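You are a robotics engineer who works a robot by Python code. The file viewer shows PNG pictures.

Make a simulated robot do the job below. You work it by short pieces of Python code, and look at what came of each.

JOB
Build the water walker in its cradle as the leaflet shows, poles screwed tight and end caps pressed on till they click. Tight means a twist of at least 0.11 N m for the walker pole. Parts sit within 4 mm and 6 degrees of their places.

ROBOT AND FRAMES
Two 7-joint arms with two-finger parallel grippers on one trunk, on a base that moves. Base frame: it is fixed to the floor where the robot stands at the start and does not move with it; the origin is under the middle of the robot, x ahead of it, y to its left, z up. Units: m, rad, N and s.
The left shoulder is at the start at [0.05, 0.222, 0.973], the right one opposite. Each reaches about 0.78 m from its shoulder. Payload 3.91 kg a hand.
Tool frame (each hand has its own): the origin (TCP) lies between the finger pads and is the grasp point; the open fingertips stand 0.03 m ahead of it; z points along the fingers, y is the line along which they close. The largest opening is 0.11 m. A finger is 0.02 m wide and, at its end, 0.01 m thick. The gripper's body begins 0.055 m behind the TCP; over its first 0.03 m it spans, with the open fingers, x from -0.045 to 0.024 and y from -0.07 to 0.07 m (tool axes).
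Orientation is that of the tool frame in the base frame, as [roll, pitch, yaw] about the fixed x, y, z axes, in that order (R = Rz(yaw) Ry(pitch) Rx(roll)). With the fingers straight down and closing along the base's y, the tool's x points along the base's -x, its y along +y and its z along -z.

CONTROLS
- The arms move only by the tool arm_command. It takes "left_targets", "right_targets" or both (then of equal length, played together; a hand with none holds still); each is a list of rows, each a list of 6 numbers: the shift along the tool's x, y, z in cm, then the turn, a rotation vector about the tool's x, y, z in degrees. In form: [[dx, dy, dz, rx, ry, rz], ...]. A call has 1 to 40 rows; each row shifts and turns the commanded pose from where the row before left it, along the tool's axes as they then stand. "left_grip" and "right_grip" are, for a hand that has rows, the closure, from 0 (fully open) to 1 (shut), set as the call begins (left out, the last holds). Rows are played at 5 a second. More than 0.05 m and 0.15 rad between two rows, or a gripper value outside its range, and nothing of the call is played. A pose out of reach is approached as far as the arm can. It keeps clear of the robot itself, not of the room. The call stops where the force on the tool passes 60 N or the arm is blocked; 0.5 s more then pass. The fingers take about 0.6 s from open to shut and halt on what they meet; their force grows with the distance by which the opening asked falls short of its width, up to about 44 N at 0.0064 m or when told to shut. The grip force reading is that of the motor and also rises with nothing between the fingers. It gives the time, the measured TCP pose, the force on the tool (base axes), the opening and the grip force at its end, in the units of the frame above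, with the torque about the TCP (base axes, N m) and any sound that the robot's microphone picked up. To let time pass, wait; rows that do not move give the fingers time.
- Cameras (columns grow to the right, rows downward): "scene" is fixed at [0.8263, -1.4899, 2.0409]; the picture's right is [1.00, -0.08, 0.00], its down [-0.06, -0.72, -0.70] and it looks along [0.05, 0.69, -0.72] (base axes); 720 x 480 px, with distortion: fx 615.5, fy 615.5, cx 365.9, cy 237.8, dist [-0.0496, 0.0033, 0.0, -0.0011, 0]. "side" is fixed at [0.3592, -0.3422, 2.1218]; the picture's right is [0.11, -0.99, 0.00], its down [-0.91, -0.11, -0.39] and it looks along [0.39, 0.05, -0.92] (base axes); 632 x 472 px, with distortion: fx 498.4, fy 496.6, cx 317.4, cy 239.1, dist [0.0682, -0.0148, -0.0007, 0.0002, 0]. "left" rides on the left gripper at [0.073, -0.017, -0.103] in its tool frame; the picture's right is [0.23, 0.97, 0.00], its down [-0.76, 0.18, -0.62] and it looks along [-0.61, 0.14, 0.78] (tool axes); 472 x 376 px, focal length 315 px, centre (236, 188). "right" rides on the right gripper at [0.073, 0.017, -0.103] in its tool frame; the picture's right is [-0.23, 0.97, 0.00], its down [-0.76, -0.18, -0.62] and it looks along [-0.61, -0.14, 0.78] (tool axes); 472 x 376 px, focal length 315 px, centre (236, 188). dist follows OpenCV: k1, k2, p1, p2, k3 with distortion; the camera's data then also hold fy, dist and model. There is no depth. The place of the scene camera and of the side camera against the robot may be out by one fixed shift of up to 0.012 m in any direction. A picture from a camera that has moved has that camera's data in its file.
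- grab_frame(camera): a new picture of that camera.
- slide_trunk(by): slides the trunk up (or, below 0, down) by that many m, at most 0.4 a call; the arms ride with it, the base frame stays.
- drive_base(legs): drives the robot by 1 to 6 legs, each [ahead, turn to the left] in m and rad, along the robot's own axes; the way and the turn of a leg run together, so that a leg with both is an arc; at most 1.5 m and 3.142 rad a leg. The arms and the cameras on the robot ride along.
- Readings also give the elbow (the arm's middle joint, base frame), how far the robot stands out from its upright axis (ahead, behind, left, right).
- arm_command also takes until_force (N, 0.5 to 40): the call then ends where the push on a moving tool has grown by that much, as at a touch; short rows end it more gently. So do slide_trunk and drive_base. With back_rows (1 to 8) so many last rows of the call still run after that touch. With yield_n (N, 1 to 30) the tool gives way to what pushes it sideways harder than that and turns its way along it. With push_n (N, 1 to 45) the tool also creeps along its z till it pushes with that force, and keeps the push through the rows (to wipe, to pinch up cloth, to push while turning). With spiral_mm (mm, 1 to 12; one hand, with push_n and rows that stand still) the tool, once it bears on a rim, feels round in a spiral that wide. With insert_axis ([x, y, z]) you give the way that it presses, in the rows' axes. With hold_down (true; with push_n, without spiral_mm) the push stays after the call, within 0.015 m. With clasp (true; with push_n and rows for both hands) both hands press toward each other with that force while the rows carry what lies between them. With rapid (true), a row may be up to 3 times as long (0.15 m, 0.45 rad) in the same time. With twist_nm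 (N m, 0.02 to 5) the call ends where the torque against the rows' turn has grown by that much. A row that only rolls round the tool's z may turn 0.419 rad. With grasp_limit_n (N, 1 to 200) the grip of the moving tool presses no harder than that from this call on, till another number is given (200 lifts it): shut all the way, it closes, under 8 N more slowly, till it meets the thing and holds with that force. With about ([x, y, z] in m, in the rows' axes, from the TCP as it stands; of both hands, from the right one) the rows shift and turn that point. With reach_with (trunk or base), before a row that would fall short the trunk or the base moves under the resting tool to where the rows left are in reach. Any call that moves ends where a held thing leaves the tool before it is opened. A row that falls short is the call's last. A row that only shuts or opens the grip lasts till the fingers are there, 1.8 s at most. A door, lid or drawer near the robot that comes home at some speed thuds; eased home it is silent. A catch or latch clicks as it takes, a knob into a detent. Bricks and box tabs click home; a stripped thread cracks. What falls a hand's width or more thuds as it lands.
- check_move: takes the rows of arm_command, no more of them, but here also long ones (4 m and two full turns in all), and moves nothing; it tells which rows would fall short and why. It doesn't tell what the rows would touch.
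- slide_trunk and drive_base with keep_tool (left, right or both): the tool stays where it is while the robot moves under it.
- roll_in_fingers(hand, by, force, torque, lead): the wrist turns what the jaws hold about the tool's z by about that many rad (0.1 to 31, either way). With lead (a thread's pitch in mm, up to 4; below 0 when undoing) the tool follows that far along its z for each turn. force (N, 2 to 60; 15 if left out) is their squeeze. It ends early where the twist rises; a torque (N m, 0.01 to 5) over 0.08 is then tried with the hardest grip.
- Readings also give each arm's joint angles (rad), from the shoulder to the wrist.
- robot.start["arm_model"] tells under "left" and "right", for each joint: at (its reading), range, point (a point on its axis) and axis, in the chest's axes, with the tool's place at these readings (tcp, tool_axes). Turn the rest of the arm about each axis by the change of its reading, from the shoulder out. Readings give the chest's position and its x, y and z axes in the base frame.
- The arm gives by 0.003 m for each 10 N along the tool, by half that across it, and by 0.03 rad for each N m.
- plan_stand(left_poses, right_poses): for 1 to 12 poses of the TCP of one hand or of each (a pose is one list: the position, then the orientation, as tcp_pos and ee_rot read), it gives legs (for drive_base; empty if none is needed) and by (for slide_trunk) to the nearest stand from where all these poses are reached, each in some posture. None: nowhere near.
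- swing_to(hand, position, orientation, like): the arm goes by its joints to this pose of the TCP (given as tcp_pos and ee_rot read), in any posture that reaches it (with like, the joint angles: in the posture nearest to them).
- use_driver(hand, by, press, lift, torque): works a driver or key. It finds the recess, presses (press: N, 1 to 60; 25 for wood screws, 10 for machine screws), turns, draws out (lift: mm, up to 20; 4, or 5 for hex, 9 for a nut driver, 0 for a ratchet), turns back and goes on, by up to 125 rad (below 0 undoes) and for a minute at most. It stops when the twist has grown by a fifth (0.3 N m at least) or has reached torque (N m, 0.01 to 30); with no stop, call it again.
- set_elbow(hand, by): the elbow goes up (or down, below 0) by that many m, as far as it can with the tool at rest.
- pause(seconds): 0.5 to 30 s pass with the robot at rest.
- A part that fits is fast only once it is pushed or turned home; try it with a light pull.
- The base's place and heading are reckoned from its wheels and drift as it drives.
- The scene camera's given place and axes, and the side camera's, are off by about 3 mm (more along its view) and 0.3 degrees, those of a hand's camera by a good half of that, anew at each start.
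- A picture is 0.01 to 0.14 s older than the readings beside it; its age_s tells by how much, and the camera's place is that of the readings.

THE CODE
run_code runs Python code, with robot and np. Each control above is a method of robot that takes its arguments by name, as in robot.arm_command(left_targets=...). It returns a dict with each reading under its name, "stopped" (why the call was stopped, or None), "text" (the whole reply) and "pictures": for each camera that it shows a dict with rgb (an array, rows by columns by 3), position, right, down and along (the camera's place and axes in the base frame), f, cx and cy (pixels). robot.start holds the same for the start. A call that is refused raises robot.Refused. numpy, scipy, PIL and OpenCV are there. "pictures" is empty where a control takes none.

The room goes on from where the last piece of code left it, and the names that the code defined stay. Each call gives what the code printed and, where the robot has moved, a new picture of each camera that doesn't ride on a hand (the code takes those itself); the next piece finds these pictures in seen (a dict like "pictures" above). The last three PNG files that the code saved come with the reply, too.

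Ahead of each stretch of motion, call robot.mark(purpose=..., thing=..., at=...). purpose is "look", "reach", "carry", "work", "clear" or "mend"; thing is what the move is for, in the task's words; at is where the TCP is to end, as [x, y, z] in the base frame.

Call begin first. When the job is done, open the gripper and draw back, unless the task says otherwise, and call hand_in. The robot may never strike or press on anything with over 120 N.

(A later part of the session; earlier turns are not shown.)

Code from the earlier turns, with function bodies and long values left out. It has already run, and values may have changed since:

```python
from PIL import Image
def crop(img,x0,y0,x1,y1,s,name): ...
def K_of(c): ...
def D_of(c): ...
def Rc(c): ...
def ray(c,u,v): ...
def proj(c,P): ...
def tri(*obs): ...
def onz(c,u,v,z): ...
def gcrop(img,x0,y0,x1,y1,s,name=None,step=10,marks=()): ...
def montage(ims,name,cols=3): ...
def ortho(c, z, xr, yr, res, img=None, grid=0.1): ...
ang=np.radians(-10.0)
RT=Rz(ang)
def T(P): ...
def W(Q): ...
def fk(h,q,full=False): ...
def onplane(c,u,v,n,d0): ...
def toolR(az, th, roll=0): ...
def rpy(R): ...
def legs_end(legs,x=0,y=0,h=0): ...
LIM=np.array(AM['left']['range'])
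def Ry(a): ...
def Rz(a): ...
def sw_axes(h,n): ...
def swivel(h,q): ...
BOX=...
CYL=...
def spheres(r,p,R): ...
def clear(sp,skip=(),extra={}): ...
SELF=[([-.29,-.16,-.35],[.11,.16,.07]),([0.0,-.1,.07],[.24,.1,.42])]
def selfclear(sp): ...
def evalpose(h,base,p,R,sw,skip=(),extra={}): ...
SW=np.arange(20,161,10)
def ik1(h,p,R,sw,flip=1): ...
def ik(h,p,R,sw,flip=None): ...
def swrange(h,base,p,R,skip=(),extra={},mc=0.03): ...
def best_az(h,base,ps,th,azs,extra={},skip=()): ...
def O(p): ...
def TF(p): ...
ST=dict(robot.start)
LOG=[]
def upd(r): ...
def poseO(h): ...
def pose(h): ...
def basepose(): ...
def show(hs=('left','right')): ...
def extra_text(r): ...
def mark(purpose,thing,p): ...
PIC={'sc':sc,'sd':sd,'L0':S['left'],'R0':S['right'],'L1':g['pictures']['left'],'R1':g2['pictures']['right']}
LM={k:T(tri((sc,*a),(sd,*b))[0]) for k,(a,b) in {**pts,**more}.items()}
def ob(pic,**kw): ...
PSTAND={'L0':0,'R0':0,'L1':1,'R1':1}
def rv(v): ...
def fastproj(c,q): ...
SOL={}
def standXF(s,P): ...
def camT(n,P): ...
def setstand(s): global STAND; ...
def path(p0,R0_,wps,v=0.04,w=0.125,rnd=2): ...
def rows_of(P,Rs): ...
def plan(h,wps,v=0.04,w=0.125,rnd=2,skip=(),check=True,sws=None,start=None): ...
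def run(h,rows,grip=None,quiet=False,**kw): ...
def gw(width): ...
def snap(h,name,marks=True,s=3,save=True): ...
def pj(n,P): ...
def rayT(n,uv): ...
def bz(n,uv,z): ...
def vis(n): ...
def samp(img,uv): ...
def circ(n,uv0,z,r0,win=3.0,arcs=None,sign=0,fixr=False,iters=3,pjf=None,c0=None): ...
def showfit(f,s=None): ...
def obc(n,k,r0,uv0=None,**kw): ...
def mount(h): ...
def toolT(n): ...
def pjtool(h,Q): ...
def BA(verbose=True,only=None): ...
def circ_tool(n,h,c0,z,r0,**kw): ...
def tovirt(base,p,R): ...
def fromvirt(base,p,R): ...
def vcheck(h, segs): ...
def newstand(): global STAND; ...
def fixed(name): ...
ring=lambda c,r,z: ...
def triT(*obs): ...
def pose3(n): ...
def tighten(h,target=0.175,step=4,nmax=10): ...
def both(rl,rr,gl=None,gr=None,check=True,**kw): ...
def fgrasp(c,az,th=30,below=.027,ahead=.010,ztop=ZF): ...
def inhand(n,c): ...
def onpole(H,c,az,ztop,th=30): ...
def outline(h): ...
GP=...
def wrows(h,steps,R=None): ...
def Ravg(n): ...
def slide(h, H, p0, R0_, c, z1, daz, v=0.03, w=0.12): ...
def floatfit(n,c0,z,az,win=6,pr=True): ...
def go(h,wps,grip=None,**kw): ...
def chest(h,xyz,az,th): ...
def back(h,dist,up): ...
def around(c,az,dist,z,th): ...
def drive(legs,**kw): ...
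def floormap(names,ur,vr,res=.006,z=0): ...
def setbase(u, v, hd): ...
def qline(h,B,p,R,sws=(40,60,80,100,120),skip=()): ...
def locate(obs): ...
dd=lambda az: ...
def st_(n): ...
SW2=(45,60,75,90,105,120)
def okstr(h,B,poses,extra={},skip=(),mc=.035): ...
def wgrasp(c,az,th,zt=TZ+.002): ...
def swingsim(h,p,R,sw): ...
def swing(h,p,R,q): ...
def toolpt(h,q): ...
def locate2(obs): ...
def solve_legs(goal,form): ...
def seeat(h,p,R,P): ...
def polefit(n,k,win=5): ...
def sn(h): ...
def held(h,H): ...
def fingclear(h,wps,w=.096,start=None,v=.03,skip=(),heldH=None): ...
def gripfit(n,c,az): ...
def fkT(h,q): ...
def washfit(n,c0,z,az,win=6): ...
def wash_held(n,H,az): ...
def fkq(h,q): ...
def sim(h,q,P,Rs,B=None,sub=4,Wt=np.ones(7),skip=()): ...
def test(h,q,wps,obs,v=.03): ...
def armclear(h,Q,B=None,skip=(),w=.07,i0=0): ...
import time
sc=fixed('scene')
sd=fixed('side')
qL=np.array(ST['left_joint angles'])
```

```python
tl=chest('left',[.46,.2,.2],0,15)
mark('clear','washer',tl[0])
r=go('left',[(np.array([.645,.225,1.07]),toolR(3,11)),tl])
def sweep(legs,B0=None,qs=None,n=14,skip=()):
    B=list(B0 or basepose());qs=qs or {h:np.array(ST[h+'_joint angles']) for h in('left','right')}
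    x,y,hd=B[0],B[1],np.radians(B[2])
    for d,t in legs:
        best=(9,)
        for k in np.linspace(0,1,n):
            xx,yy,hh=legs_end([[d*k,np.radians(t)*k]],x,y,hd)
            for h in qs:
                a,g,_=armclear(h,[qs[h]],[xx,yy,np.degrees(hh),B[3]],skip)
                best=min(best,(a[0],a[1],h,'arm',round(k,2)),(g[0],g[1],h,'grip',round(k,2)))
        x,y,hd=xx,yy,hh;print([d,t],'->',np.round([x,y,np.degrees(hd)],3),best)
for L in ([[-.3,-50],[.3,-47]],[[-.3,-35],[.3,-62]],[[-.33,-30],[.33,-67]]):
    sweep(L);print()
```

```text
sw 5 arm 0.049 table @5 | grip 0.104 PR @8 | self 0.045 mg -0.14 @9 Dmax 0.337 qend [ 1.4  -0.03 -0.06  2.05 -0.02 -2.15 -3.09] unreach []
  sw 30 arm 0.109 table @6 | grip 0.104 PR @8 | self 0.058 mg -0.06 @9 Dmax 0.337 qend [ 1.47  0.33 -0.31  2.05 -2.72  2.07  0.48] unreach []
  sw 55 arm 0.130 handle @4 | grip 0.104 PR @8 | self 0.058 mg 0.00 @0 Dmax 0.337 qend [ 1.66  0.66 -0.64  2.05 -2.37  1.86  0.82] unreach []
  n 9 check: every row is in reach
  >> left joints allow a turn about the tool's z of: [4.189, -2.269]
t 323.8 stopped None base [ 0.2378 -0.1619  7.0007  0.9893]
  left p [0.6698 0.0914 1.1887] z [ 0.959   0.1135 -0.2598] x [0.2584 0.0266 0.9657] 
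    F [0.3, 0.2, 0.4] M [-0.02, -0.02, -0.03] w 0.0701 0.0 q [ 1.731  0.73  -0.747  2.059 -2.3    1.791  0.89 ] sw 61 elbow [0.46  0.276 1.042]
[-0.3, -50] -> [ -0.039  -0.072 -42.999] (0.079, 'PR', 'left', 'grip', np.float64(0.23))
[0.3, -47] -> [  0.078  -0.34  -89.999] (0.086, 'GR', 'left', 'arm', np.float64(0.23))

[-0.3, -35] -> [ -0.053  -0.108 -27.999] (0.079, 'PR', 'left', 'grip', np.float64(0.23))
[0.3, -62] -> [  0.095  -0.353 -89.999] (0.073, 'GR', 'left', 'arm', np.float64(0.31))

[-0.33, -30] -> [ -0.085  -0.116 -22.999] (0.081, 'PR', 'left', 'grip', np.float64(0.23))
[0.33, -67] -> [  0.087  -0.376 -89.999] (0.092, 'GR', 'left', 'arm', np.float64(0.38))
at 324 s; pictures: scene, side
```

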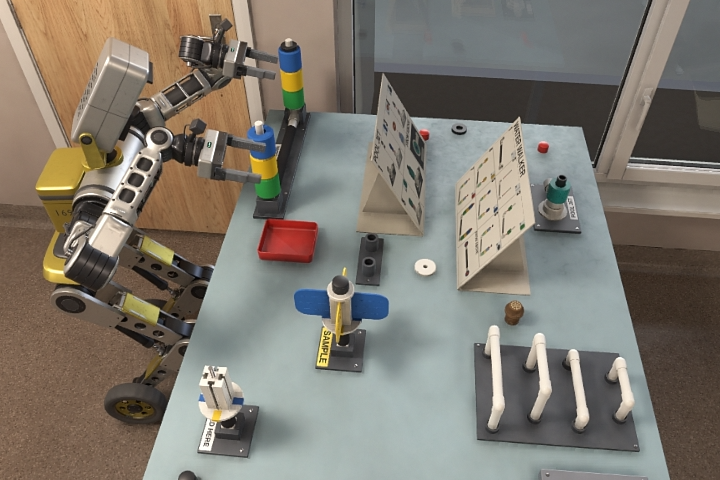

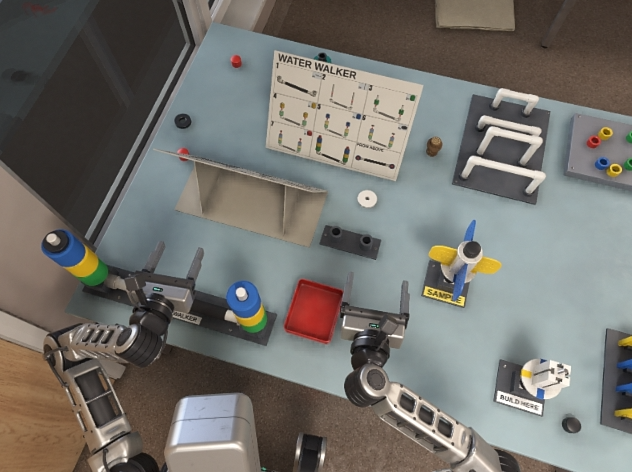

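```python
print(SELF);print(GP)
c1=np.array([1.112,.366]);c2=np.array([1.502,.338]);w2=np.array([1.226,.417])
def Dof(h,B,p,R):
    Rb=Rz(np.radians(B[2]));o=np.array([B[0],B[1],B[3]]);r=ik(h,Rb.T@(p-o),Rb.T@R,80,1);return 9 if r is None else round(float(r['D']),3)
for th in (35,40,50,60):
  for az in (180,190,200,210):
    p,R=wgrasp(c1,az,th);e=evalpose('right',[1.7,.1,180,1.0],p,R,90);print(th,az,p.round(3),e and np.round(e['grip'][0],3),e and e['grip'][1],end=' | ')
    fingclear('right',[(p,R)],w=.048,start=(p+[0,0,.05],R),skip=('table',))
for B in ([1.81,.06,180,1.0],[1.84,.12,180,1.0],[1.86,.14,195,1.0],[1.88,.16,205,1.0],[1.9,.18,215,1.0],[1.86,.14,195,1.08],[1.88,.16,205,1.08]):
    print(B,[(th,az,Dof('right',B,*wgrasp(c1,az,th))) for th in(35,45) for az in(180,195)],'wash',[(th,Dof('right',B,*wgrasp(w2,175,th))) for th in(50,60)])
```

```text
[([-0.29, -0.16, -0.35], [0.11, 0.16, 0.07]), ([0.0, -0.1, 0.07], [0.24, 0.1, 0.42])]
[[-0.024  -0.064  -0.055   0.002 ]
 [-0.024  -0.064  -0.078   0.002 ]
 [-0.024  -0.064  -0.1     0.002 ]
 [-0.024  -0.0427 -0.055   0.002 ]
 [-0.024  -0.0427 -0.078   0.002 ]
 [-0.024  -0.0427 -0.1     0.002 ]
 [-0.024  -0.0213 -0.055   0.002 ]
 [-0.024  -0.0213 -0.078   0.002 ]
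 [-0.024  -0.0213 -0.1     0.002 ]
 [-0.024   0.     -0.055   0.002 ]
 [-0.024   0.     -0.078   0.002 ]
 [-0.024   0.     -0.1     0.002 ]
 [-0.024   0.0213 -0.055   0.002 ]
 [-0.024   0.0213 -0.078   0.002 ]
 [-0.024   0.0213 -0.1     0.002 ]
 [-0.024   0.0427 -0.055   0.002 ]
 [-0.024   0.0427 -0.078   0.002 ]
 [-0.024   0.0427 -0.1     0.002 ]
 [-0.024   0.064  -0.055   0.002 ]
 [-0.024   0.064  -0.078   0.002 ]
 [-0.024   0.064  -0.1     0.002 ]
 [ 0.     -0.064  -0.055   0.002 ]
 [ 0.     -0.064  -0.078   0.002 ]
 [ 0.     -0.064  -0.1     0.002 ]
 [ 0.     -0.0427 -0.055   0.002 ]
 [ 0.     -0.0427 -0.078   0.002 ]
 [ 0.     -0.0427 -0.1     0.002 ]
 [ 0.     -0.0213 -0.055   0.002 ]
 [ 0.     -0.0213 -0.078   0.002 ]
 [ 0.     -0.0213 -0.1     0.002 ]
 [ 0.      0.     -0.055   0.002 ]
 [ 0.      0.     -0.078   0.002 ]
 [ 0.      0.     -0.1     0.002 ]
 [ 0.      0.0213 -0.055   0.002 ]
 [ 0.      0.0213 -0.078   0.002 ]
 [ 0.      0.0213 -0.1     0.002 ]
 [ 0.      0.0427 -0.055   0.002 ]
 [ 0.      0.0427 -0.078   0.002 ]
 [ 0.      0.0427 -0.1     0.002 ]
 [ 0.      0.064  -0.055   0.002 ]
 [ 0.      0.064  -0.078   0.002 ]
 [ 0.      0.064  -0.1     0.002 ]
 [ 0.024  -0.064  -0.055   0.002 ]
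 [ 0.024  -0.064  -0.078   0.002 ]
 [ 0.024  -0.064  -0.1     0.002 ]
 [ 0.024  -0.0427 -0.055   0.002 ]
 [ 0.024  -0.0427 -0.078   0.002 ]
 [ 0.024  -0.0427 -0.1     0.002 ]
 [ 0.024  -0.0213 -0.055   0.002 ]
 [ 0.024  -0.0213 -0.078   0.002 ]
 [ 0.024  -0.0213 -0.1     0.002 ]
 [ 0.024   0.     -0.055   0.002 ]
 [ 0.024   0.     -0.078   0.002 ]
 [ 0.024   0.     -0.1     0.002 ]
 [ 0.024   0.0213 -0.055   0.002 ]
 [ 0.024   0.0213 -0.078   0.002 ]
 [ 0.024   0.0213 -0.1     0.002 ]
 [ 0.024   0.0427 -0.055   0.002 ]
 [ 0.024   0.0427 -0.078   0.002 ]
 [ 0.024   0.0427 -0.1     0.002 ]
 [ 0.024   0.064  -0.055   0.002 ]
 [ 0.024   0.064  -0.078   0.002 ]
 [ 0.024   0.064  -0.1     0.002 ]
 [-0.045  -0.02   -0.06    0.002 ]
 [-0.045  -0.02   -0.08    0.002 ]
 [-0.045  -0.02   -0.102   0.002 ]
 [-0.045   0.     -0.06    0.002 ]
 [-0.045   0.     -0.08    0.002 ]
 [-0.045   0.     -0.102   0.002 ]
 [-0.045   0.02   -0.06    0.002 ]
 [-0.045   0.02   -0.08    0.002 ]
 [-0.045   0.02   -0.102   0.002 ]
 [ 0.      0.     -0.115   0.04  ]
 [ 0.      0.     -0.15    0.042 ]
 [ 0.078   0.017  -0.112   0.018 ]
 [ 0.078  -0.017  -0.112   0.018 ]]
35 180 [1.134 0.366 0.808] 0.023 table |   fingers right (0.01, 'PJ0', 3)
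35 190 [1.134 0.37  0.808] 0.023 table |   fingers right (0.0091, 'PJ0', 3)
35 200 [1.133 0.373 0.808] 0.023 table |   fingers right (0.0094, 'PJ0', 3)
35 210 [1.131 0.377 0.808] 0.023 table |   fingers right (0.0131, 'PJ0', 3)
40 180 [1.132 0.366 0.81 ] 0.031 table |   fingers right (0.01, 'PJ0', 3)
40 190 [1.131 0.369 0.81 ] 0.031 table |   fingers right (0.0088, 'PJ0', 1)
40 200 [1.13  0.373 0.81 ] 0.031 table |   fingers right (0.0088, 'PJ0', 1)
40 210 [1.129 0.376 0.81 ] 0.031 table |   fingers right (0.0118, 'PJ0', 1)
50 180 [1.127 0.366 0.812] 0.046 PJ0 |   fingers right (0.01, 'PJ0', 3)
50 190 [1.126 0.369 0.812] 0.046 table |   fingers right (0.0084, 'PJ0', 1)
50 200 [1.126 0.371 0.812] 0.046 table |   fingers right (0.008, 'PJ0', 3)
50 210 [1.125 0.373 0.812] 0.046 table |   fingers right (0.0097, 'PJ0', 3)
60 180 [1.121 0.366 0.814] 0.035 PJ1 |   fingers right (0.01, 'PJ0', 3)
60 190 [1.121 0.368 0.814] 0.043 PJ1 |   fingers right (0.0081, 'PJ0', 3)
60 200 [1.121 0.369 0.814] 0.045 PJ2 |   fingers right (0.0073, 'PJ0', 3)
60 210 [1.12  0.371 0.814] 0.048 PJ2 |   fingers right (0.0081, 'PJ0', 3)
[1.81, 0.06, 180, 1.0] [(35, 180, 0.485), (35, 195, 0.501), (45, 180, 0.506), (45, 195, 0.519)] wash [(50, 0.418), (60, 0.449)]
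[1.84, 0.12, 180, 1.0] [(35, 180, 0.508), (35, 195, 0.518), (45, 180, 0.53), (45, 195, 0.538)] wash [(50, 0.434), (60, 0.465)]
[1.86, 0.14, 195, 1.0] [(35, 180, 0.473), (35, 195, 0.483), (45, 180, 0.494), (45, 195, 0.503)] wash [(50, 0.399), (60, 0.43)]
[1.88, 0.16, 205, 1.0] [(35, 180, 0.46), (35, 195, 0.47), (45, 180, 0.481), (45, 195, 0.49)] wash [(50, 0.386), (60, 0.417)]
[1.9, 0.18, 215, 1.0] [(35, 180, 0.451), (35, 195, 0.462), (45, 180, 0.472), (45, 195, 0.482)] wash [(50, 0.379), (60, 0.409)]
[1.86, 0.14, 195, 1.08] [(35, 180, 0.493), (35, 195, 0.503), (45, 180, 0.509), (45, 195, 0.518)] wash [(50, 0.415), (60, 0.441)]
[1.88, 0.16, 205, 1.08] [(35, 180, 0.48), (35, 195, 0.491), (45, 180, 0.497), (45, 195, 0.505)] wash [(50, 0.403), (60, 0.429)]
at 324 s; pictures: none, as the robot has not moved
```

```python
qL=np.array(ST['left_joint angles']);qR=np.array(ST['right_joint angles'])
def chestB(B,xyz,az,th): return np.array([B[0],B[1],B[3]])+Rz(np.radians(B[2]))@np.array(xyz,float),toolR(B[2]+az,th)
up=lambda pr,dz,bk=0:(pr[0]+[0,0,dz]-bk*np.r_[pr[1][:2,2]/max(np.linalg.norm(pr[1][:2,2]),1e-6),0],pr[1])
def seqR(B,th1,az1,az2,thw,azw):
    g1=wgrasp(c1,az1,th1);g2=wgrasp(c2,az2,th1,.805);gw_=wgrasp(w2,azw,thw)
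    return [up(g1,.10,.10),g1,up(g1,.06,.03),up(g2,.04),g2,up(g2,.07,.02),up(gw_,.07,.02),gw_,up(gw_,.15,.05),chestB(B,[.46,-.2,.1],0,30)]
def seqL(B,th,az):
    g=wgrasp(c2,az,th,.785)
    return [up(g,.25),g,up(g,.25),chestB(B,[.46,.15,.1],-10,50)]
def score(h,B,q,wps,verbose=False,v=.08,w=.25):
    st=chestB(B,[.46,.2*(1 if h=='left' else -1),.2],0,15)
    P,Rs=[st[0]],[st[1]];idx=[]
    for wp in wps:
        a,b=path(P[-1],Rs[-1],[wp],v,w,0);P+=list(a[1:]);Rs+=list(b[1:]);idx.append(len(P)-2)
    Q,err=sim(h,q,np.array(P),np.array(Rs),B,sub=2)
    mg=np.minimum(Q-LIM[:,0],LIM[:,1]-Q);a,g,s=armclear(h,Q,B,skip=('table',),w=.05)
    if verbose:
        for i in idx: print('   ',i,Q[i].round(2),'sw %.0f'%swivel(h,Q[i]))
        print('   err %.4f'%err,'mg',mg.min(0).round(2),a,g,s)
    return min(mg[idx].min()/.25,(mg.min()+.1)/.2,a[0]/.05,(s+.0)/.03,(.006-err)/.003,(Q[:,3].min()-.3)/.25)
t0=time.time()
B=[1.82,.08,180,1.15]
print(score('right',B,qR,seqR(B,42,185,150,58,170),True));print(score('left',B,qL,seqL(B,85,120),True));print(time.time()-t0)
print({k:[n for n in PSTAND if PSTAND[n]==k] for k in sorted(set(PSTAND.values()))})
```

```text
5 [ 1.68  0.96 -2.1   1.67 -2.43  0.57  1.22] sw 110
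    7 [ 1.44  0.49 -2.26  0.87 -2.08  0.18  1.08] sw 128
    8 [ 1.59  0.69 -2.18  1.24 -2.27  0.36  1.17] sw 119
    13 [ 1.51  0.74 -2.42  2.5  -2.85  1.82  2.54] sw 110
    14 [ 1.51  0.64 -2.56  2.46 -2.88  1.8   2.7 ] sw 118
    15 [ 1.56  0.58 -2.41  2.46 -2.7   1.83  2.65] sw 112
    19 [ 1.98  0.75 -2.59  1.6  -1.93  0.56  1.29] sw 133
    20 [ 1.75  0.65 -2.56  1.37 -1.99  0.44  1.35] sw 137
    22 [ 2.24  0.87 -2.58  1.8  -1.82  0.74  1.18] sw 125
    27 [ 2.86  0.83 -2.3   2.15 -1.74  1.03  1.31] sw 120
   err 0.0607 mg [ 0.11  0.89 -0.02 -0.   -0.02  0.18  0.3 ] (0.058, 'win', 2) (0.01, 'PJ0', 7) 0.024
-18.240691012204486
    6 [ 2.05 -0.37 -1.55  1.4  -1.23  1.42  0.73] sw 113
    10 [ 2.05 -0.37 -1.55  1.53 -1.23  1.42  0.85] sw 114
    14 [ 2.05 -0.37 -1.55  1.4  -1.23  1.42  0.73] sw 113
    20 [ 1.95  0.72 -1.16  1.86 -1.69  1.73  0.94] sw 79
   err 0.2639 mg [0.92 0.03 1.02 0.43 0.68 0.03 2.01] (0.117, 'WW5', 4) (0.086, 'WW5', 17) -0.044
-85.98302573291967
0.06688952445983887
{0: ['L0', 'R0'], 1: ['L1', 'R1', 'L2', 'L3', 'L4', 'L5'], 2: ['L6', 'R2', 'L7', 'L8', 'L9', 'L10', 'L11', 'L12', 'L13', 'L14', 'L15', 'L16', 'R3', 'L17', 'L18', 'L19', 'R4', 'L20', 'R5', 'R6', 'R7', 'R8', 'R9', 'R10', 'R11', 'L21', 'L22', 'R12', 'R13', 'R14', 'R15', 'R16', 'L23', 'L24', 'R17'], 3: ['L25', 'R18'], 4: ['L26', 'R19'], 5: ['L27', 'R20'], 6: ['L28', 'R21', 'L29', 'R22', 'L30', 'R23', 'L31', 'R24'], 8: ['L32', 'R25'], 9: ['L33', 'R26', 'L34', 'R27', 'L41', 'R41', 'L42', 'R42', 'L43', 'R43', 'L44', 'R44', 'L45', 'R45', 'L46', 'R46', 'L47', 'R47', 'L48', 'R48', 'L49', 'R49', 'L50', 'L51', 'L52', 'L53', 'L54', 'L55', 'L56', 'L57']}
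at 324 s; pictures: none, as the robot has not moved
```

```python
from scipy.optimize import differential_evolution as DE
ims=[Image.fromarray(PIC[n]['rgb'].astype(np.uint8)) for n in ['L26','L27','R20','L28','R21','L32']]
montage(ims,'old.png',3)
def static(h,B,poses,sws=(50,65,80,95,110,125,140)):
    Rb=Rz(np.radians(B[2]));o=np.array([B[0],B[1],B[3]]);s=''
    for sw in sws:
        ch='.'
        for p,R in poses:
            r=ik(h,Rb.T@(p-o),Rb.T@R,sw,1)
            if r is None or r['D']>.565: return '-'*len(sws)
            if r['mg']<.1: ch=str(1+np.argmin(np.minimum(r['q']-LIM[:,0],LIM[:,1]-r['q'])));break
            e=evalpose(h,B,p,R,sw)
            if e['arm'][0]<.035: ch='c';break
            if e['self']<0: ch='s';break
        s+=ch
    return s
for B in ([1.83,.08,180,1.05],[1.83,.08,180,1.15],[1.83,.1,165,1.05],[1.83,.1,165,1.18],[1.85,.0,195,1.05],[1.85,.0,195,1.15],[1.85,.08,150,1.15],[1.85,.08,130,1.15],[1.95,.08,180,1.1],[1.95,.15,170,1.1]):
    print(B,'cap1',[static('right',B,[wgrasp(c1,az,42)]) for az in(180,195)],'wash',[static('right',B,[wgrasp(w2,az,58)]) for az in(160,180,200)])
    print('     stack',[(az,static('right',B,[wgrasp(c2,az,42,.805)])) for az in(90,120,150,180,210,240)])
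    print('     left ',[(th,az,static('left',B,[wgrasp(c2,az,th,.785)])) for th in(90,70) for az in(90,130,170)])
```

```text
[1.83, 0.08, 180, 1.05] cap1 ['......3', '......3'] wash ['......2', '......1', '......1']
     stack [(90, '6666777'), (120, '6666677'), (150, '4544444'), (180, '4444454'), (210, '4444454'), (240, '.ccccc.')]
     left  [(90, 90, '2222222'), (90, 130, '2222222'), (90, 170, '2222222'), (70, 90, '2222222'), (70, 130, '2222222'), (70, 170, '2222222')]
[1.83, 0.08, 180, 1.15] cap1 ['......3', '-------'] wash ['......3', '......3', '......3']
     stack [(90, '6667777'), (120, '6666773'), (150, '5555533'), (180, '5555431'), (210, '....5cc'), (240, '....cc.')]
     left  [(90, 90, '-------'), (90, 130, '-------'), (90, 170, '-------'), (70, 90, '2222222'), (70, 130, '2222222'), (70, 170, '2222222')]
[1.83, 0.1, 165, 1.05] cap1 ['-------', '-------'] wash ['......3', '......3', '......3']
     stack [(90, '6666777'), (120, '66666..'), (150, '5564444'), (180, '4444445'), (210, '4444454'), (240, 'cccccc.')]
     left  [(90, 90, 'ccc..22'), (90, 130, 'ccc..22'), (90, 170, 'ccc..22'), (70, 90, 'ccccc..'), (70, 130, 'cccc..s'), (70, 170, '6cc..22')]
[1.83, 0.1, 165, 1.18] cap1 ['-------', '-------'] wash ['......3', '......3', '......3']
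     stack [(90, '6666777'), (120, '5566.77'), (150, '5555533'), (180, '5555553'), (210, '..c5533'), (240, '..cccc3')]
     left  [(90, 90, 'c...222'), (90, 130, 'c...222'), (90, 170, 'c...222'), (70, 90, 'cc....2'), (70, 130, 'cc...22'), (70, 170, 'c...222')]
[1.85, 0.0, 195, 1.05] cap1 ['......1', '......1'] wash ['.......', '.......', '.......']
     stack [(90, '6666777'), (120, '6664444'), (150, '4444444'), (180, '4444454'), (210, '..22...'), (240, '.......')]
     left  [(90, 90, '-------'), (90, 130, '-------'), (90, 170, '-------'), (70, 90, '-------'), (70, 130, '-------'), (70, 170, '-------')]
[1.85, 0.0, 195, 1.15] cap1 ['.......', '.......'] wash ['......1', '......1', '......3']
     stack [(90, '6666771'), (120, '5555.31'), (150, '5555515'), (180, '..1553.'), (210, '..12..7'), (240, '.......')]
     left  [(90, 90, '-------'), (90, 130, '-------'), (90, 170, '-------'), (70, 90, '-------'), (70, 130, '-------'), (70, 170, '-------')]
[1.85, 0.08, 150, 1.15] cap1 ['-------', '-------'] wash ['-------', '-------', '-------']
     stack [(90, '6666..2'), (120, '556...3'), (150, '5555..3'), (180, '5555555'), (210, '.....53'), (240, '......3')]
     left  [(90, 90, 'cccc...'), (90, 130, 'cccc...'), (90, 170, 'cccc...'), (70, 90, 'cccc...'), (70, 130, 'cccc...'), (70, 170, 'cccc...')]
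[1.85, 0.08, 130, 1.15] cap1 ['-------', '-------'] wash ['-------', '-------', '-------']
     stack [(90, '5222222'), (120, '555.222'), (150, '5555..2'), (180, '5555555'), (210, '......7'), (240, '......3')]
     left  [(90, 90, 'ccccc.3'), (90, 130, 'ccccc.3'), (90, 170, 'ccccc.3'), (70, 90, 'ccccc.3'), (70, 130, 'ccccc.3'), (70, 170, 'ccccc.3')]
[1.95, 0.08, 180, 1.1] cap1 ['-------', '-------'] wash ['-------', '-------', '-------']
     stack [(90, '6666..3'), (120, '5666..3'), (150, '5555.33'), (180, '5555555'), (210, '.c.cc5.'), (240, '.c.cc1.')]
     left  [(90, 90, '-------'), (90, 130, '-------'), (90, 170, '-------'), (70, 90, '-------'), (70, 130, '2222222'), (70, 170, '-------')]
[1.95, 0.15, 170, 1.1] cap1 ['-------', '-------'] wash ['-------', '-------', '-------']
     stack [(90, '6666...'), (120, '5666...'), (150, '555...3'), (180, '5555553'), (210, 'ccccc52'), (240, 'cccccc1')]
     left  [(90, 90, '.....22'), (90, 130, '.....22'), (90, 170, '.....22'), (70, 90, 'cc.....'), (70, 130, 'cc.....'), (70, 170, 'cc....2')]
at 324 s; pictures: old.png
```

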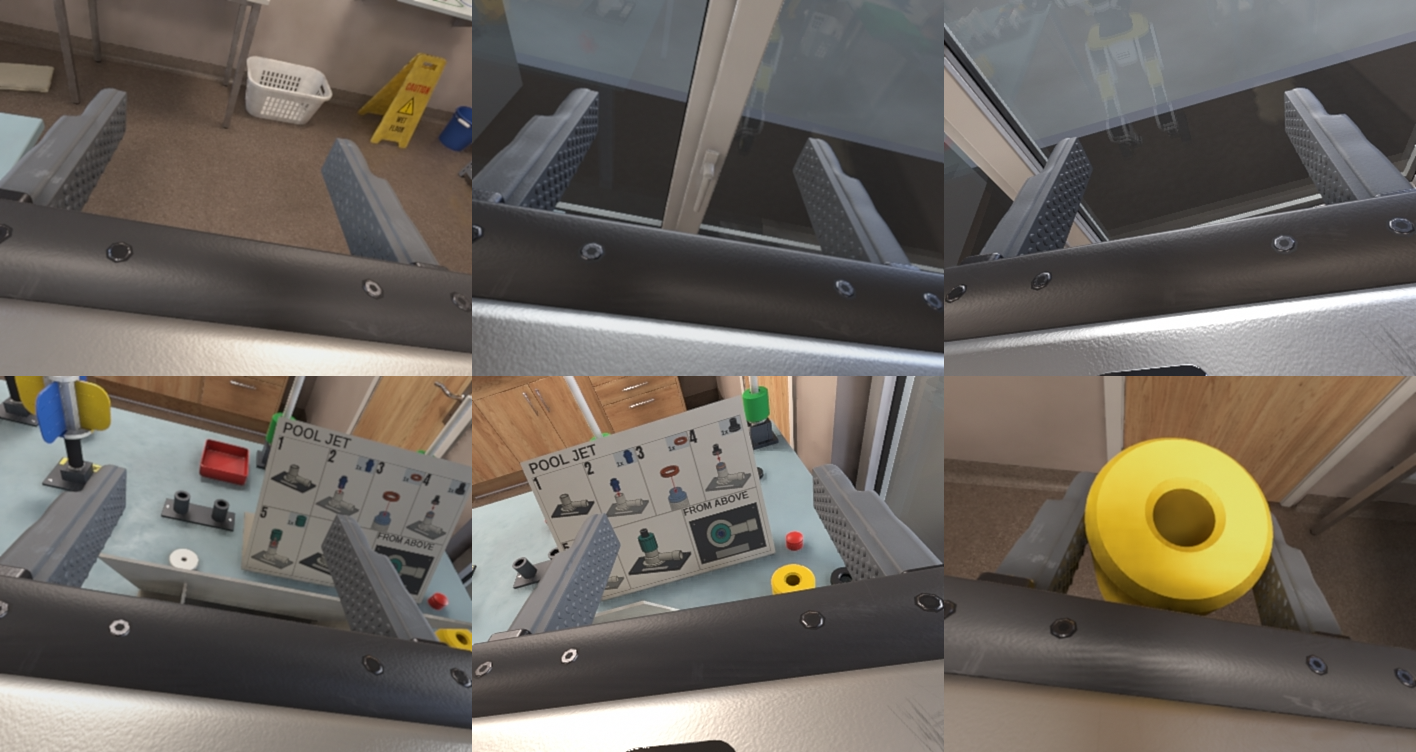

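```python
def seqR(B,th1,az1,az2,thw,azw):
    g1=wgrasp(c1,az1,th1);g2=wgrasp(c2,az2,th1,.805);gw_=wgrasp(w2,azw,thw)
    return [up(g1,.10,.10),g1,up(g1,.06,.03),up(g2,.04),g2,up(g2,.06,.0),up(gw_,.07,.02),gw_,up(gw_,.15,.05),chestB(B,[.48,-.22,.08],0,35)]
f=lambda x:-min(score('right',list(x[:4]),qR,seqR(list(x[:4]),*x[4:])),1.6)-2*(x[0]-1.84)
t0=time.time()
s=DE(f,[(1.84,1.9),(-.02,.07),(180,210),(1.0,1.19),(40,52),(180,205),(190,260),(55,65),(160,220)],popsize=5,maxiter=22,seed=1,polish=False)
print(time.time()-t0,s.fun,s.x.round(3));x=s.x;score('right',list(x[:4]),qR,seqR(list(x[:4]),*x[4:]),True)
gcrop(PIC['L32']['rgb'],330,40,472,200,6,'old.png')
```

```text
35.367438554763794 -1.2848354249378033 [  1.854   0.013 189.423   1.01   44.202 185.515 258.665  60.529 195.96 ]
    5 [ 2.02  1.32 -2.01  1.59 -1.78  0.82  0.45] sw 95
    7 [ 1.66  0.93 -2.01  1.02 -1.48  0.5   0.21] sw 110
    8 [ 1.86  1.07 -2.05  1.24 -1.6   0.63  0.33] sw 105
    14 [ 1.99  2.   -1.86  1.98 -0.94  1.44 -1.2 ] sw 78
    15 [ 1.97  2.01 -1.97  1.97 -0.98  1.34 -1.3 ] sw 83
    16 [ 2.01  1.99 -1.8   1.98 -0.92  1.48 -1.16] sw 76
    21 [ 1.89  1.31 -1.86  1.35 -1.45  1.1  -0.09] sw 92
    22 [ 1.73  1.23 -1.91  1.26 -1.4   0.9  -0.13] sw 100
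    24 [ 2.07  1.35 -1.79  1.39 -1.47  1.35 -0.08] sw 81
    28 [ 2.26  1.   -1.67  2.07 -1.86  1.36  1.11] sw 93
   err 0.0022 mg [0.56 0.55 0.51 0.42 0.86 0.53 1.7 ] (0.066, 'winh', 15) (0.009, 'PJ0', 7) 0.099
at 324 s; pictures: old.png
```

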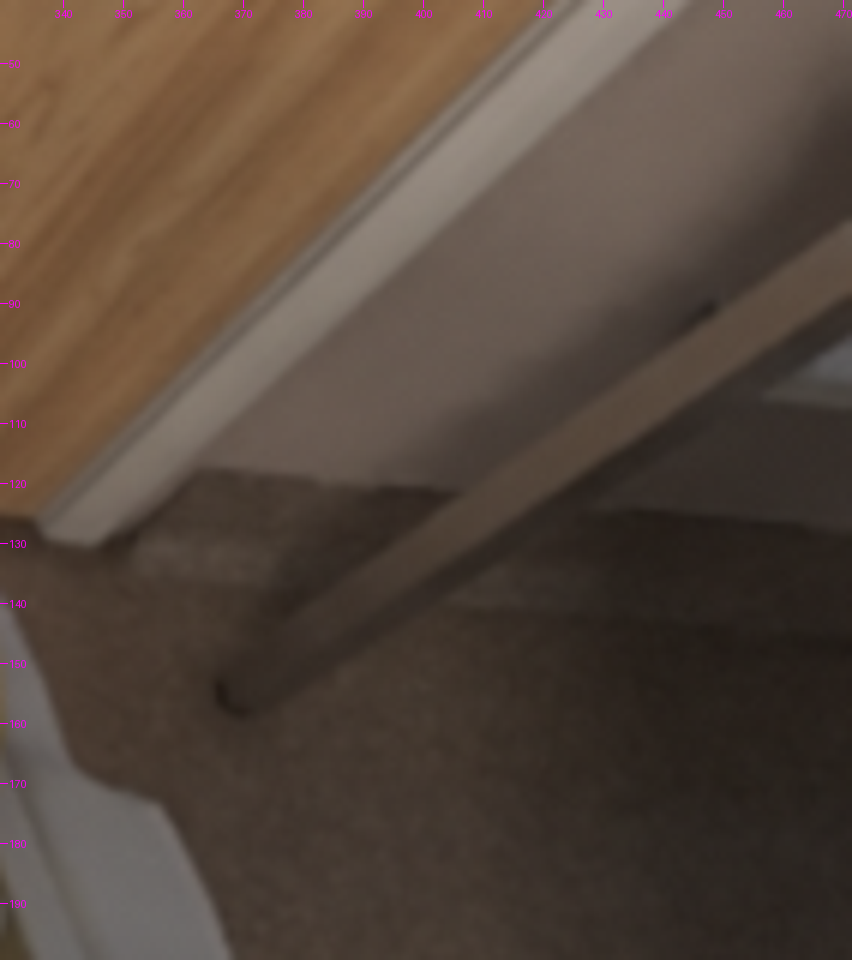

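```python
A=[1.855,.01,189,.99];print(score('right',A,qR,seqR(A,44,186,255,60,196),True))
def BofA(d,t,z): 
    x,y,h=legs_end([[d,np.radians(t)]],A[0],A[1],np.radians(A[2]));return [x,y,np.degrees(h),z]
def seqL(B,th,az):
    g=wgrasp(c2,az,th,.785);g0=wgrasp(c2+[.02,-.05],az,th-20,.785)
    return [up(g0,.28),up(g,.07),g,up(g,.07),up(g0,.28),chestB(B,[.46,.15,.1],-10,50)]
f=lambda x:-min(score('left',BofA(*x[:3]),qL,seqL(BofA(*x[:3]),*x[3:])),1.5)-x[3]/100-x[1]/200
s=DE(f,[(-.16,-.06),(-60,-15),(1.05,1.19),(75,90),(90,190)],popsize=6,maxiter=18,seed=1,polish=False)
x=s.x;print(x.round(3),np.round(BofA(*x[:3]),3));print(score('left',BofA(*x[:3]),qL,seqL(BofA(*x[:3]),*x[3:]),True))
sweep([[-.33,-30],[.33,-67],[.80,0],[.84,91],[.95,8],[.70,85],[1.0,1],[.07,0],[.28,99]])
# earlier drive log
for l in LOG:
    if 'robot x, y, yaw' in l or True:
        pass
print([k for k in LOG[-1].keys()])
```

```text
4 [ 2.04  1.3  -1.98  1.56 -1.73  0.86  0.39] sw 93
    6 [ 1.69  0.93 -1.98  1.01 -1.46  0.54  0.16] sw 108
    7 [ 1.88  1.06 -2.02  1.22 -1.56  0.67  0.27] sw 103
    12 [ 2.04  2.01 -1.81  2.   -0.95  1.46 -1.1 ] sw 75
    13 [ 2.01  2.03 -1.93  1.99 -0.99  1.37 -1.2 ] sw 79
    14 [ 2.05  1.99 -1.76  1.99 -0.93  1.5  -1.06] sw 73
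    19 [ 1.92  1.29 -1.84  1.32 -1.44  1.14 -0.11] sw 90
    20 [ 1.77  1.23 -1.89  1.25 -1.4   0.95 -0.14] sw 98
    22 [ 2.1   1.32 -1.77  1.35 -1.46  1.38 -0.09] sw 80
    26 [ 2.26  1.   -1.68  2.07 -1.86  1.35  1.11] sw 93
   err 0.0028 mg [0.57 0.53 0.55 0.43 0.88 0.51 1.81] (0.058, 'winh', 13) (0.001, 'WW5', 26) 0.099
1.0729064865170999
[ -0.068 -39.395   1.093  88.858  91.202] [  1.92   -0.002 149.605   1.093]
    5 [ 1.63  0.1  -1.    1.32 -1.74  1.78  0.16] sw 65
    8 [ 1.45 -0.29 -1.3   0.57 -1.89  1.61 -0.18] sw 71
    9 [ 1.33 -0.34 -1.35  0.45 -1.93  1.48 -0.24] sw 70
    10 [ 1.45 -0.3  -1.3   0.57 -1.89  1.61 -0.18] sw 71
    13 [ 1.63  0.1  -1.01  1.32 -1.73  1.77  0.16] sw 65
    17 [ 1.71  0.6  -0.84  1.86 -1.87  1.95  0.89] sw 63
   err 0.0037 mg [1.25 0.06 1.22 0.42 0.69 0.06 2.11] (0.066, 'jet', 9) (0.108, 'WW5', 16) 0.014
0.2263570794687384
[-0.33, -30] -> [ -0.085  -0.116 -22.999] (0.081, 'PR', 'left', 'grip', np.float64(0.23))
[0.33, -67] -> [  0.087  -0.376 -89.999] (0.092, 'GR', 'left', 'arm', np.float64(0.38))
[0.8, 0] -> [  0.087  -1.176 -89.999] (0.13, 'bcol', 'left', 'arm', np.float64(0.08))
[0.84, 91] -> [ 0.625 -1.705  1.001] (0.148, 'table', 'left', 'arm', np.float64(0.77))
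[0.95, 8] -> [ 1.57  -1.622  9.001] (0.148, 'table', 'left', 'arm', np.float64(0.0))
[0.7, 85] -> [ 1.967 -1.123 94.001] (0.148, 'table', 'left', 'arm', np.float64(0.0))
[1.0, 1] -> [ 1.889 -0.126 95.001] (0.026, 'WW5', 'left', 'arm', np.float64(1.0))
[0.07, 0] -> [ 1.883 -0.057 95.001] (0.024, 'WW5', 'left', 'arm', np.float64(0.23))
[0.28, 99] -> [  1.682   0.086 194.001] (-0.06, 'WW5', 'left', 'arm', np.float64(0.31))
['stopped', 'text', 't', 'left_tcp_pos', 'left_ee_rot', 'left_contact_force', 'left_moment', 'left_grip_width', 'left_grasp_force', 'left_joint angles', 'left_elbow', 'right_tcp_pos', 'right_ee_rot', 'right_contact_force', 'right_moment', 'right_grip_width', 'right_grasp_force', 'right_joint angles', 'right_elbow', "left joints allow a turn about the tool's z of", 'trunk travel left (down, up)', 'robot x, y, heading', 'stands out', 'chest position', 'chest axes']
at 324 s; pictures: none, as the robot has not moved
```

```python
A=[1.855,.03,189,.99]
def sgrasp(c,az,th,zmid=.803,zt=.785):
    # finger centre line crosses the stack axis at height zmid, lowest corner at zt
    R=toolR(az,th);t=np.radians(th);zt_c=zt+.01*np.cos(t);s=(zmid-zt_c)/np.sin(t)
    return np.array([c[0],c[1],zmid])+R[:,2]*(s-.03),R
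def seqL(B,th,az):
    g=sgrasp(c2,az,th);g0=sgrasp(c2+[.03,-.04],az,th-20)
    return [up(g0,.25),up(g,.07),g,up(g,.07),up(g0,.25),chestB(B,[.48,.2,.15],-10,30)]
f=lambda x:-min(score('left',BofA(*x[:3]),qL,seqL(BofA(*x[:3]),*x[3:])),1.5)-x[3]/200-x[1]/300
s=DE(f,[(-.16,-.04),(-70,-15),(.99,1.19),(66,80),(90,190)],popsize=6,maxiter=25,seed=2,polish=False)
x=s.x;print(x.round(3),np.round(BofA(*x[:3]),3));print(score('left',BofA(*x[:3]),qL,seqL(BofA(*x[:3]),*x[3:]),True))
for d,t,z,th,az in [(-.08,-40,1.1,68,130),(-.08,-35,1.15,68,130),(-.08,-50,1.15,72,130),(-.08,-50,1.1,80,130)]:
    B=BofA(d,t,z);print(np.round(B,3),th,az);print(score('left',B,qL,seqL(B,th,az),True))
prev=None
for l in LOG:
    v=l.get('robot x, y, heading')
    if v is not None and (prev is None or np.abs(np.array(v)-prev).max()>.02):
        prev=np.array(v);print(l['t'],(RT.T@np.r_[v[:2],0]).round(3)[:2],round(np.degrees(v[2]-ang),1))
```

```text
[ -0.144 -41.927   1.14   71.015  90.317] [  1.993   0.001 147.073   1.14 ]
    4 [ 1.34  0.39 -0.99  1.54 -1.85  1.36  0.03] sw 61
    7 [ 1.27  0.07 -1.21  0.89 -1.94  1.31 -0.24] sw 66
    8 [ 1.17  0.02 -1.24  0.75 -1.96  1.17 -0.33] sw 65
    9 [ 1.27  0.07 -1.21  0.89 -1.94  1.31 -0.24] sw 66
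    12 [ 1.34  0.39 -1.    1.54 -1.84  1.36  0.03] sw 61
    16 [ 1.68  0.79 -0.75  1.94 -2.03  1.71  0.75] sw 58
   err 0.0021 mg [1.29 0.42 1.32 0.44 0.65 0.3  2.19] (0.062, 'jet', 8) (0.131, 'WW5', 11) 0.036
1.1890828748863864
[  1.932   0.015 149.      1.1  ] 68 130
    4 [ 1.46  0.21 -1.1   1.82 -2.27  1.72  1.04] sw 68
    7 [ 1.26  0.07 -1.26  1.33 -2.23  1.51  0.82] sw 66
    8 [ 1.15  0.07 -1.32  1.27 -2.31  1.37  0.82] sw 66
    9 [ 1.26  0.07 -1.26  1.33 -2.23  1.51  0.82] sw 66
    12 [ 1.46  0.21 -1.1   1.82 -2.26  1.72  1.04] sw 69
    16 [ 1.64  0.76 -0.7   1.94 -2.06  1.75  0.73] sw 55
   err 0.0016 mg [1.28 0.47 1.24 0.43 0.55 0.17 1.94] (0.002, 'jet', 8) (0.115, 'WW5', 14) 0.019
0.04
[  1.933   0.018 154.      1.15 ] 68 130
    4 [ 1.38  0.15 -1.19  1.8  -2.35  1.61  1.03] sw 68
    7 [ 1.2  -0.04 -1.33  1.19 -2.27  1.37  0.76] sw 66
    8 [ 1.1  -0.07 -1.39  1.07 -2.34  1.23  0.74] sw 66
    9 [ 1.2  -0.04 -1.33  1.19 -2.27  1.37  0.76] sw 66
    12 [ 1.38  0.15 -1.2   1.8  -2.35  1.6   1.03] sw 69
    17 [ 1.65  0.76 -0.71  1.94 -2.05  1.74  0.74] sw 56
   err 0.0018 mg [1.3  0.33 1.17 0.4  0.51 0.19 1.93] (0.044, 'jet', 8) (0.124, 'WW5', 14) 0.014
0.4666666666666667
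[  1.929   0.009 139.      1.15 ] 72 130
    4 [ 1.34  0.4  -1.09  1.96 -2.29  1.78  1.12] sw 67
    7 [ 1.15  0.26 -1.23  1.42 -2.26  1.51  0.89] sw 65
    8 [ 1.05  0.24 -1.29  1.32 -2.34  1.36  0.87] sw 66
    9 [ 1.14  0.26 -1.23  1.42 -2.26  1.51  0.89] sw 65
    12 [ 1.34  0.4  -1.1   1.96 -2.29  1.77  1.13] sw 67
    16 [ 1.64  0.76 -0.7   1.94 -2.06  1.75  0.73] sw 55
   err 0.0015 mg [1.31 0.64 1.28 0.39 0.53 0.15 1.88] (0.025, 'jet', 8) (0.158, 'WW5', 14) 0.031
0.5
[  1.929   0.009 139.      1.1  ] 80 130
    3 [ 1.47  0.32 -1.01  1.79 -2.08  1.9   1.06] sw 65
    6 [ 1.26  0.2  -1.16  1.3  -2.1   1.68  0.81] sw 64
    7 [ 1.15  0.19 -1.22  1.24 -2.17  1.54  0.79] sw 64
    8 [ 1.26  0.2  -1.16  1.3  -2.1   1.68  0.81] sw 64
    11 [ 1.47  0.32 -1.01  1.79 -2.08  1.9   1.06] sw 65
    15 [ 1.63  0.75 -0.68  1.94 -2.06  1.76  0.73] sw 54
   err 0.0016 mg [1.29 0.6  1.34 0.46 0.63 0.08 1.94] (0.002, 'jet', 7) (0.142, 'WW5', 13) 0.038
0.04
3.3 [0.002 0.001] 10.1
7.3 [ 0.326 -0.143] -30.1
23.7 [ 0.356 -0.153] 5.6
191.1 [ 0.188 -0.143] -91.4
200.6 [ 0.649 -1.71 ] -3.2
214.0 [ 1.95  -0.233] 94.3
219.4 [1.838 0.012] 184.8
240.3 [ 1.985 -1.145] -87.3
259.3 [-0.011 -0.704] 98.2
264.2 [ 0.188 -0.298] 9.8
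at 324 s; pictures: none, as the robot has not moved
```

```python
mark('reach','end cap',wgrasp(c1,186,44)[0])
r=drive([[-.33,-30],[.33,-67],[.82,0],[.85,91]])
a,b=sn('left'),sn('right');print(a,b)
ims=[Image.fromarray(PIC[n]['rgb'].astype(np.uint8)).resize((708,564)) for n in [a,b,'L26','R19']]
montage(ims,'old.png',2)
for n in (a,'L26'): print(n,camT(n,SOL)[0],pj(n,[1.652,-1.216,.781]))
```

```text
>> cut short: leg 4
t 337.3 None [ 0.578 -1.772 -1.679  0.99 ] [0.491, 0.293, 0.482, 0.512]
L58 R50
L58 [ 0.9637 -1.5693  1.285 ] [52.9626 53.7237]
L26 [ 1.0618 -1.5028  1.2774] [ 56.5661 112.1479]
at 337 s; pictures: scene, side, old.png
```

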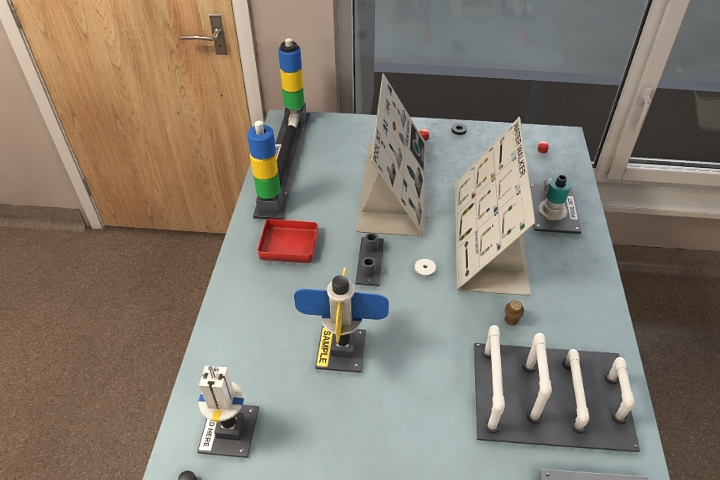

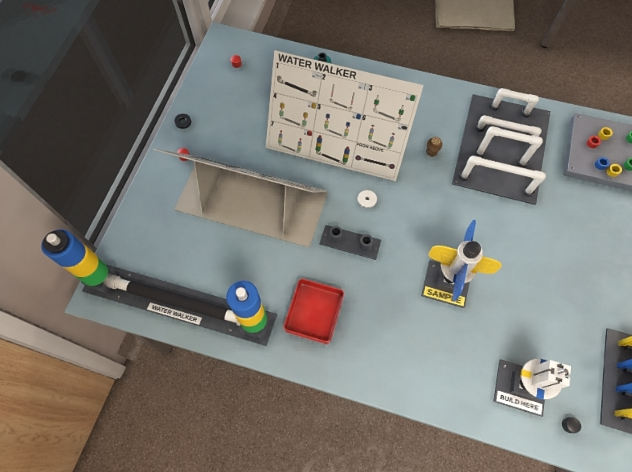

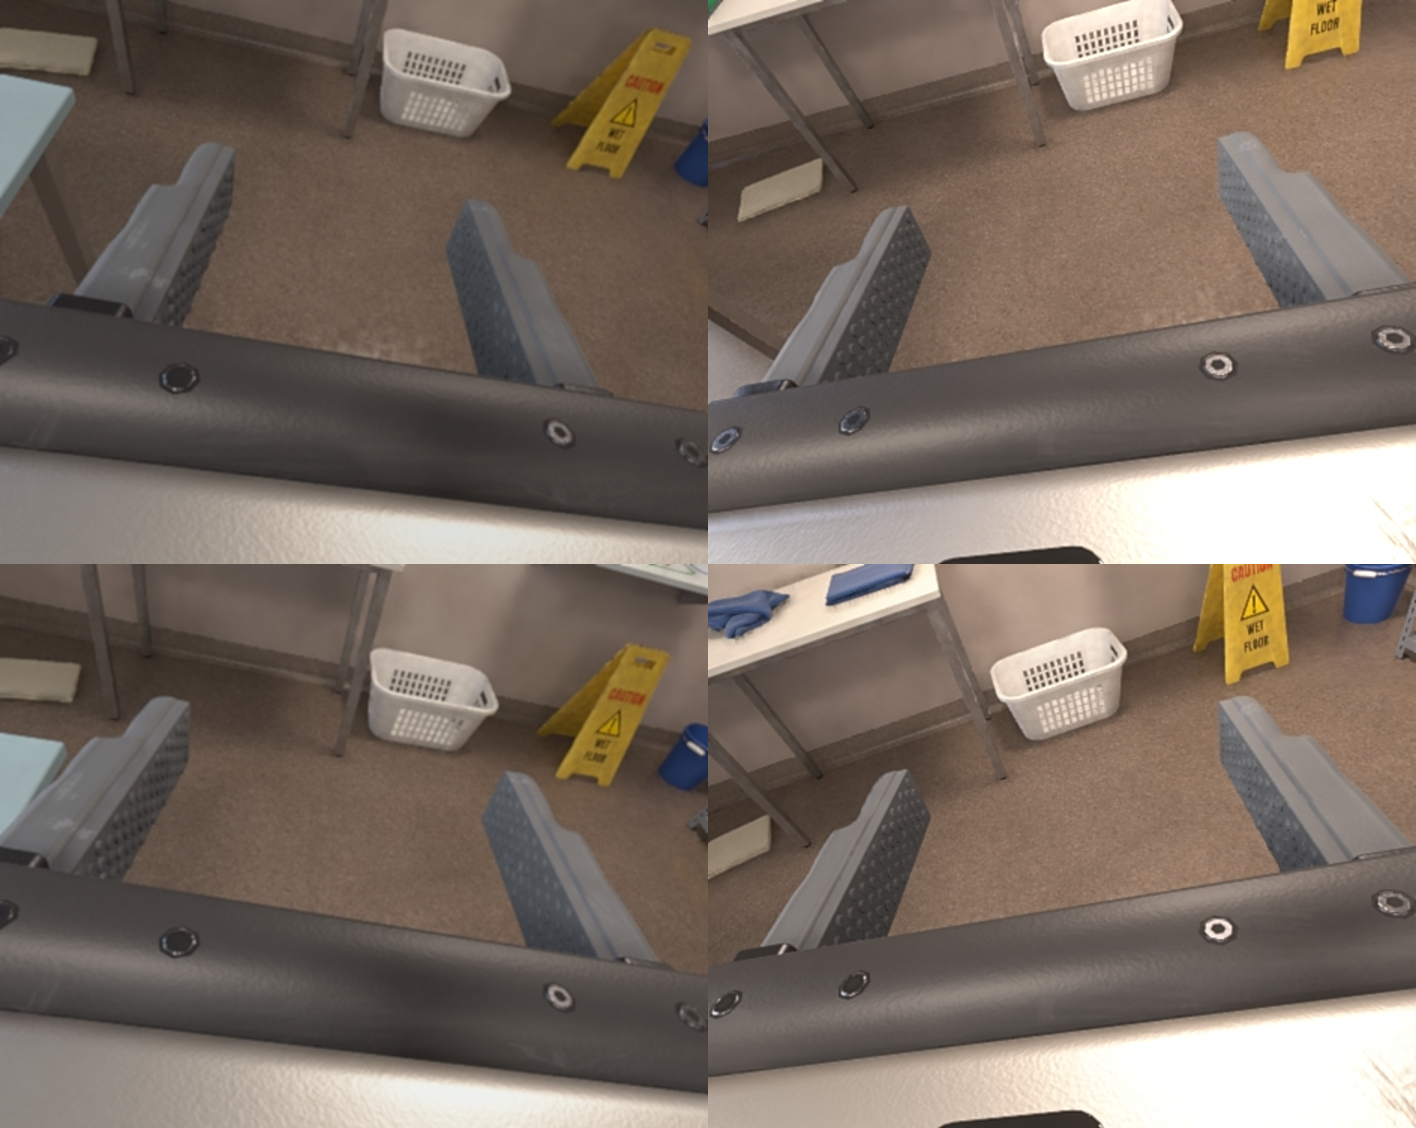

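```python
setbase(.57,-1.78,-2.6)
r=drive([[1.01,6],[.72,85.5],[1.07,0]])
a,b=sn('left'),sn('right');print(a,b)
ims=[Image.fromarray(PIC[n]['rgb'].astype(np.uint8)).resize((708,564)) for n in [a,b,'L27','R20']]
montage(ims,'old.png',2);show()
```

```text
>> cut short: leg 2
t 351.1 None [ 2.007 -0.252 90.651  0.991] [0.492, 0.293, 0.482, 0.512]
L59 R51
t 351.1 stopped None base [ 2.0069 -0.2519 90.6509  0.9906]
  left p [1.8018 0.2048 1.1889] z [-0.0056  0.9657 -0.2598] x [0.0019 0.2598 0.9657] 
    F [0.6, 0.1, 0.7] M [-0.01, -0.02, 0.01] w 0.0701 0.2 q [ 1.733  0.73  -0.745  2.056 -2.3    1.791  0.887] sw 61 elbow [1.591 0.019 1.043]
  right p [2.2002 0.209  1.1889] z [-0.0139  0.9666 -0.2559] x [-0.0035  0.2559  0.9667] 
    F [1.0, 0.5, -0.5] M [0.02, 0.01, 0.03] w 0.0962 0.0 q [ 2.475  0.939 -1.658  2.056 -1.986  1.326  1.18 ] sw 97 elbow [ 2.454 -0.079  1.14 ]
at 351 s; pictures: scene, side, old.png
```

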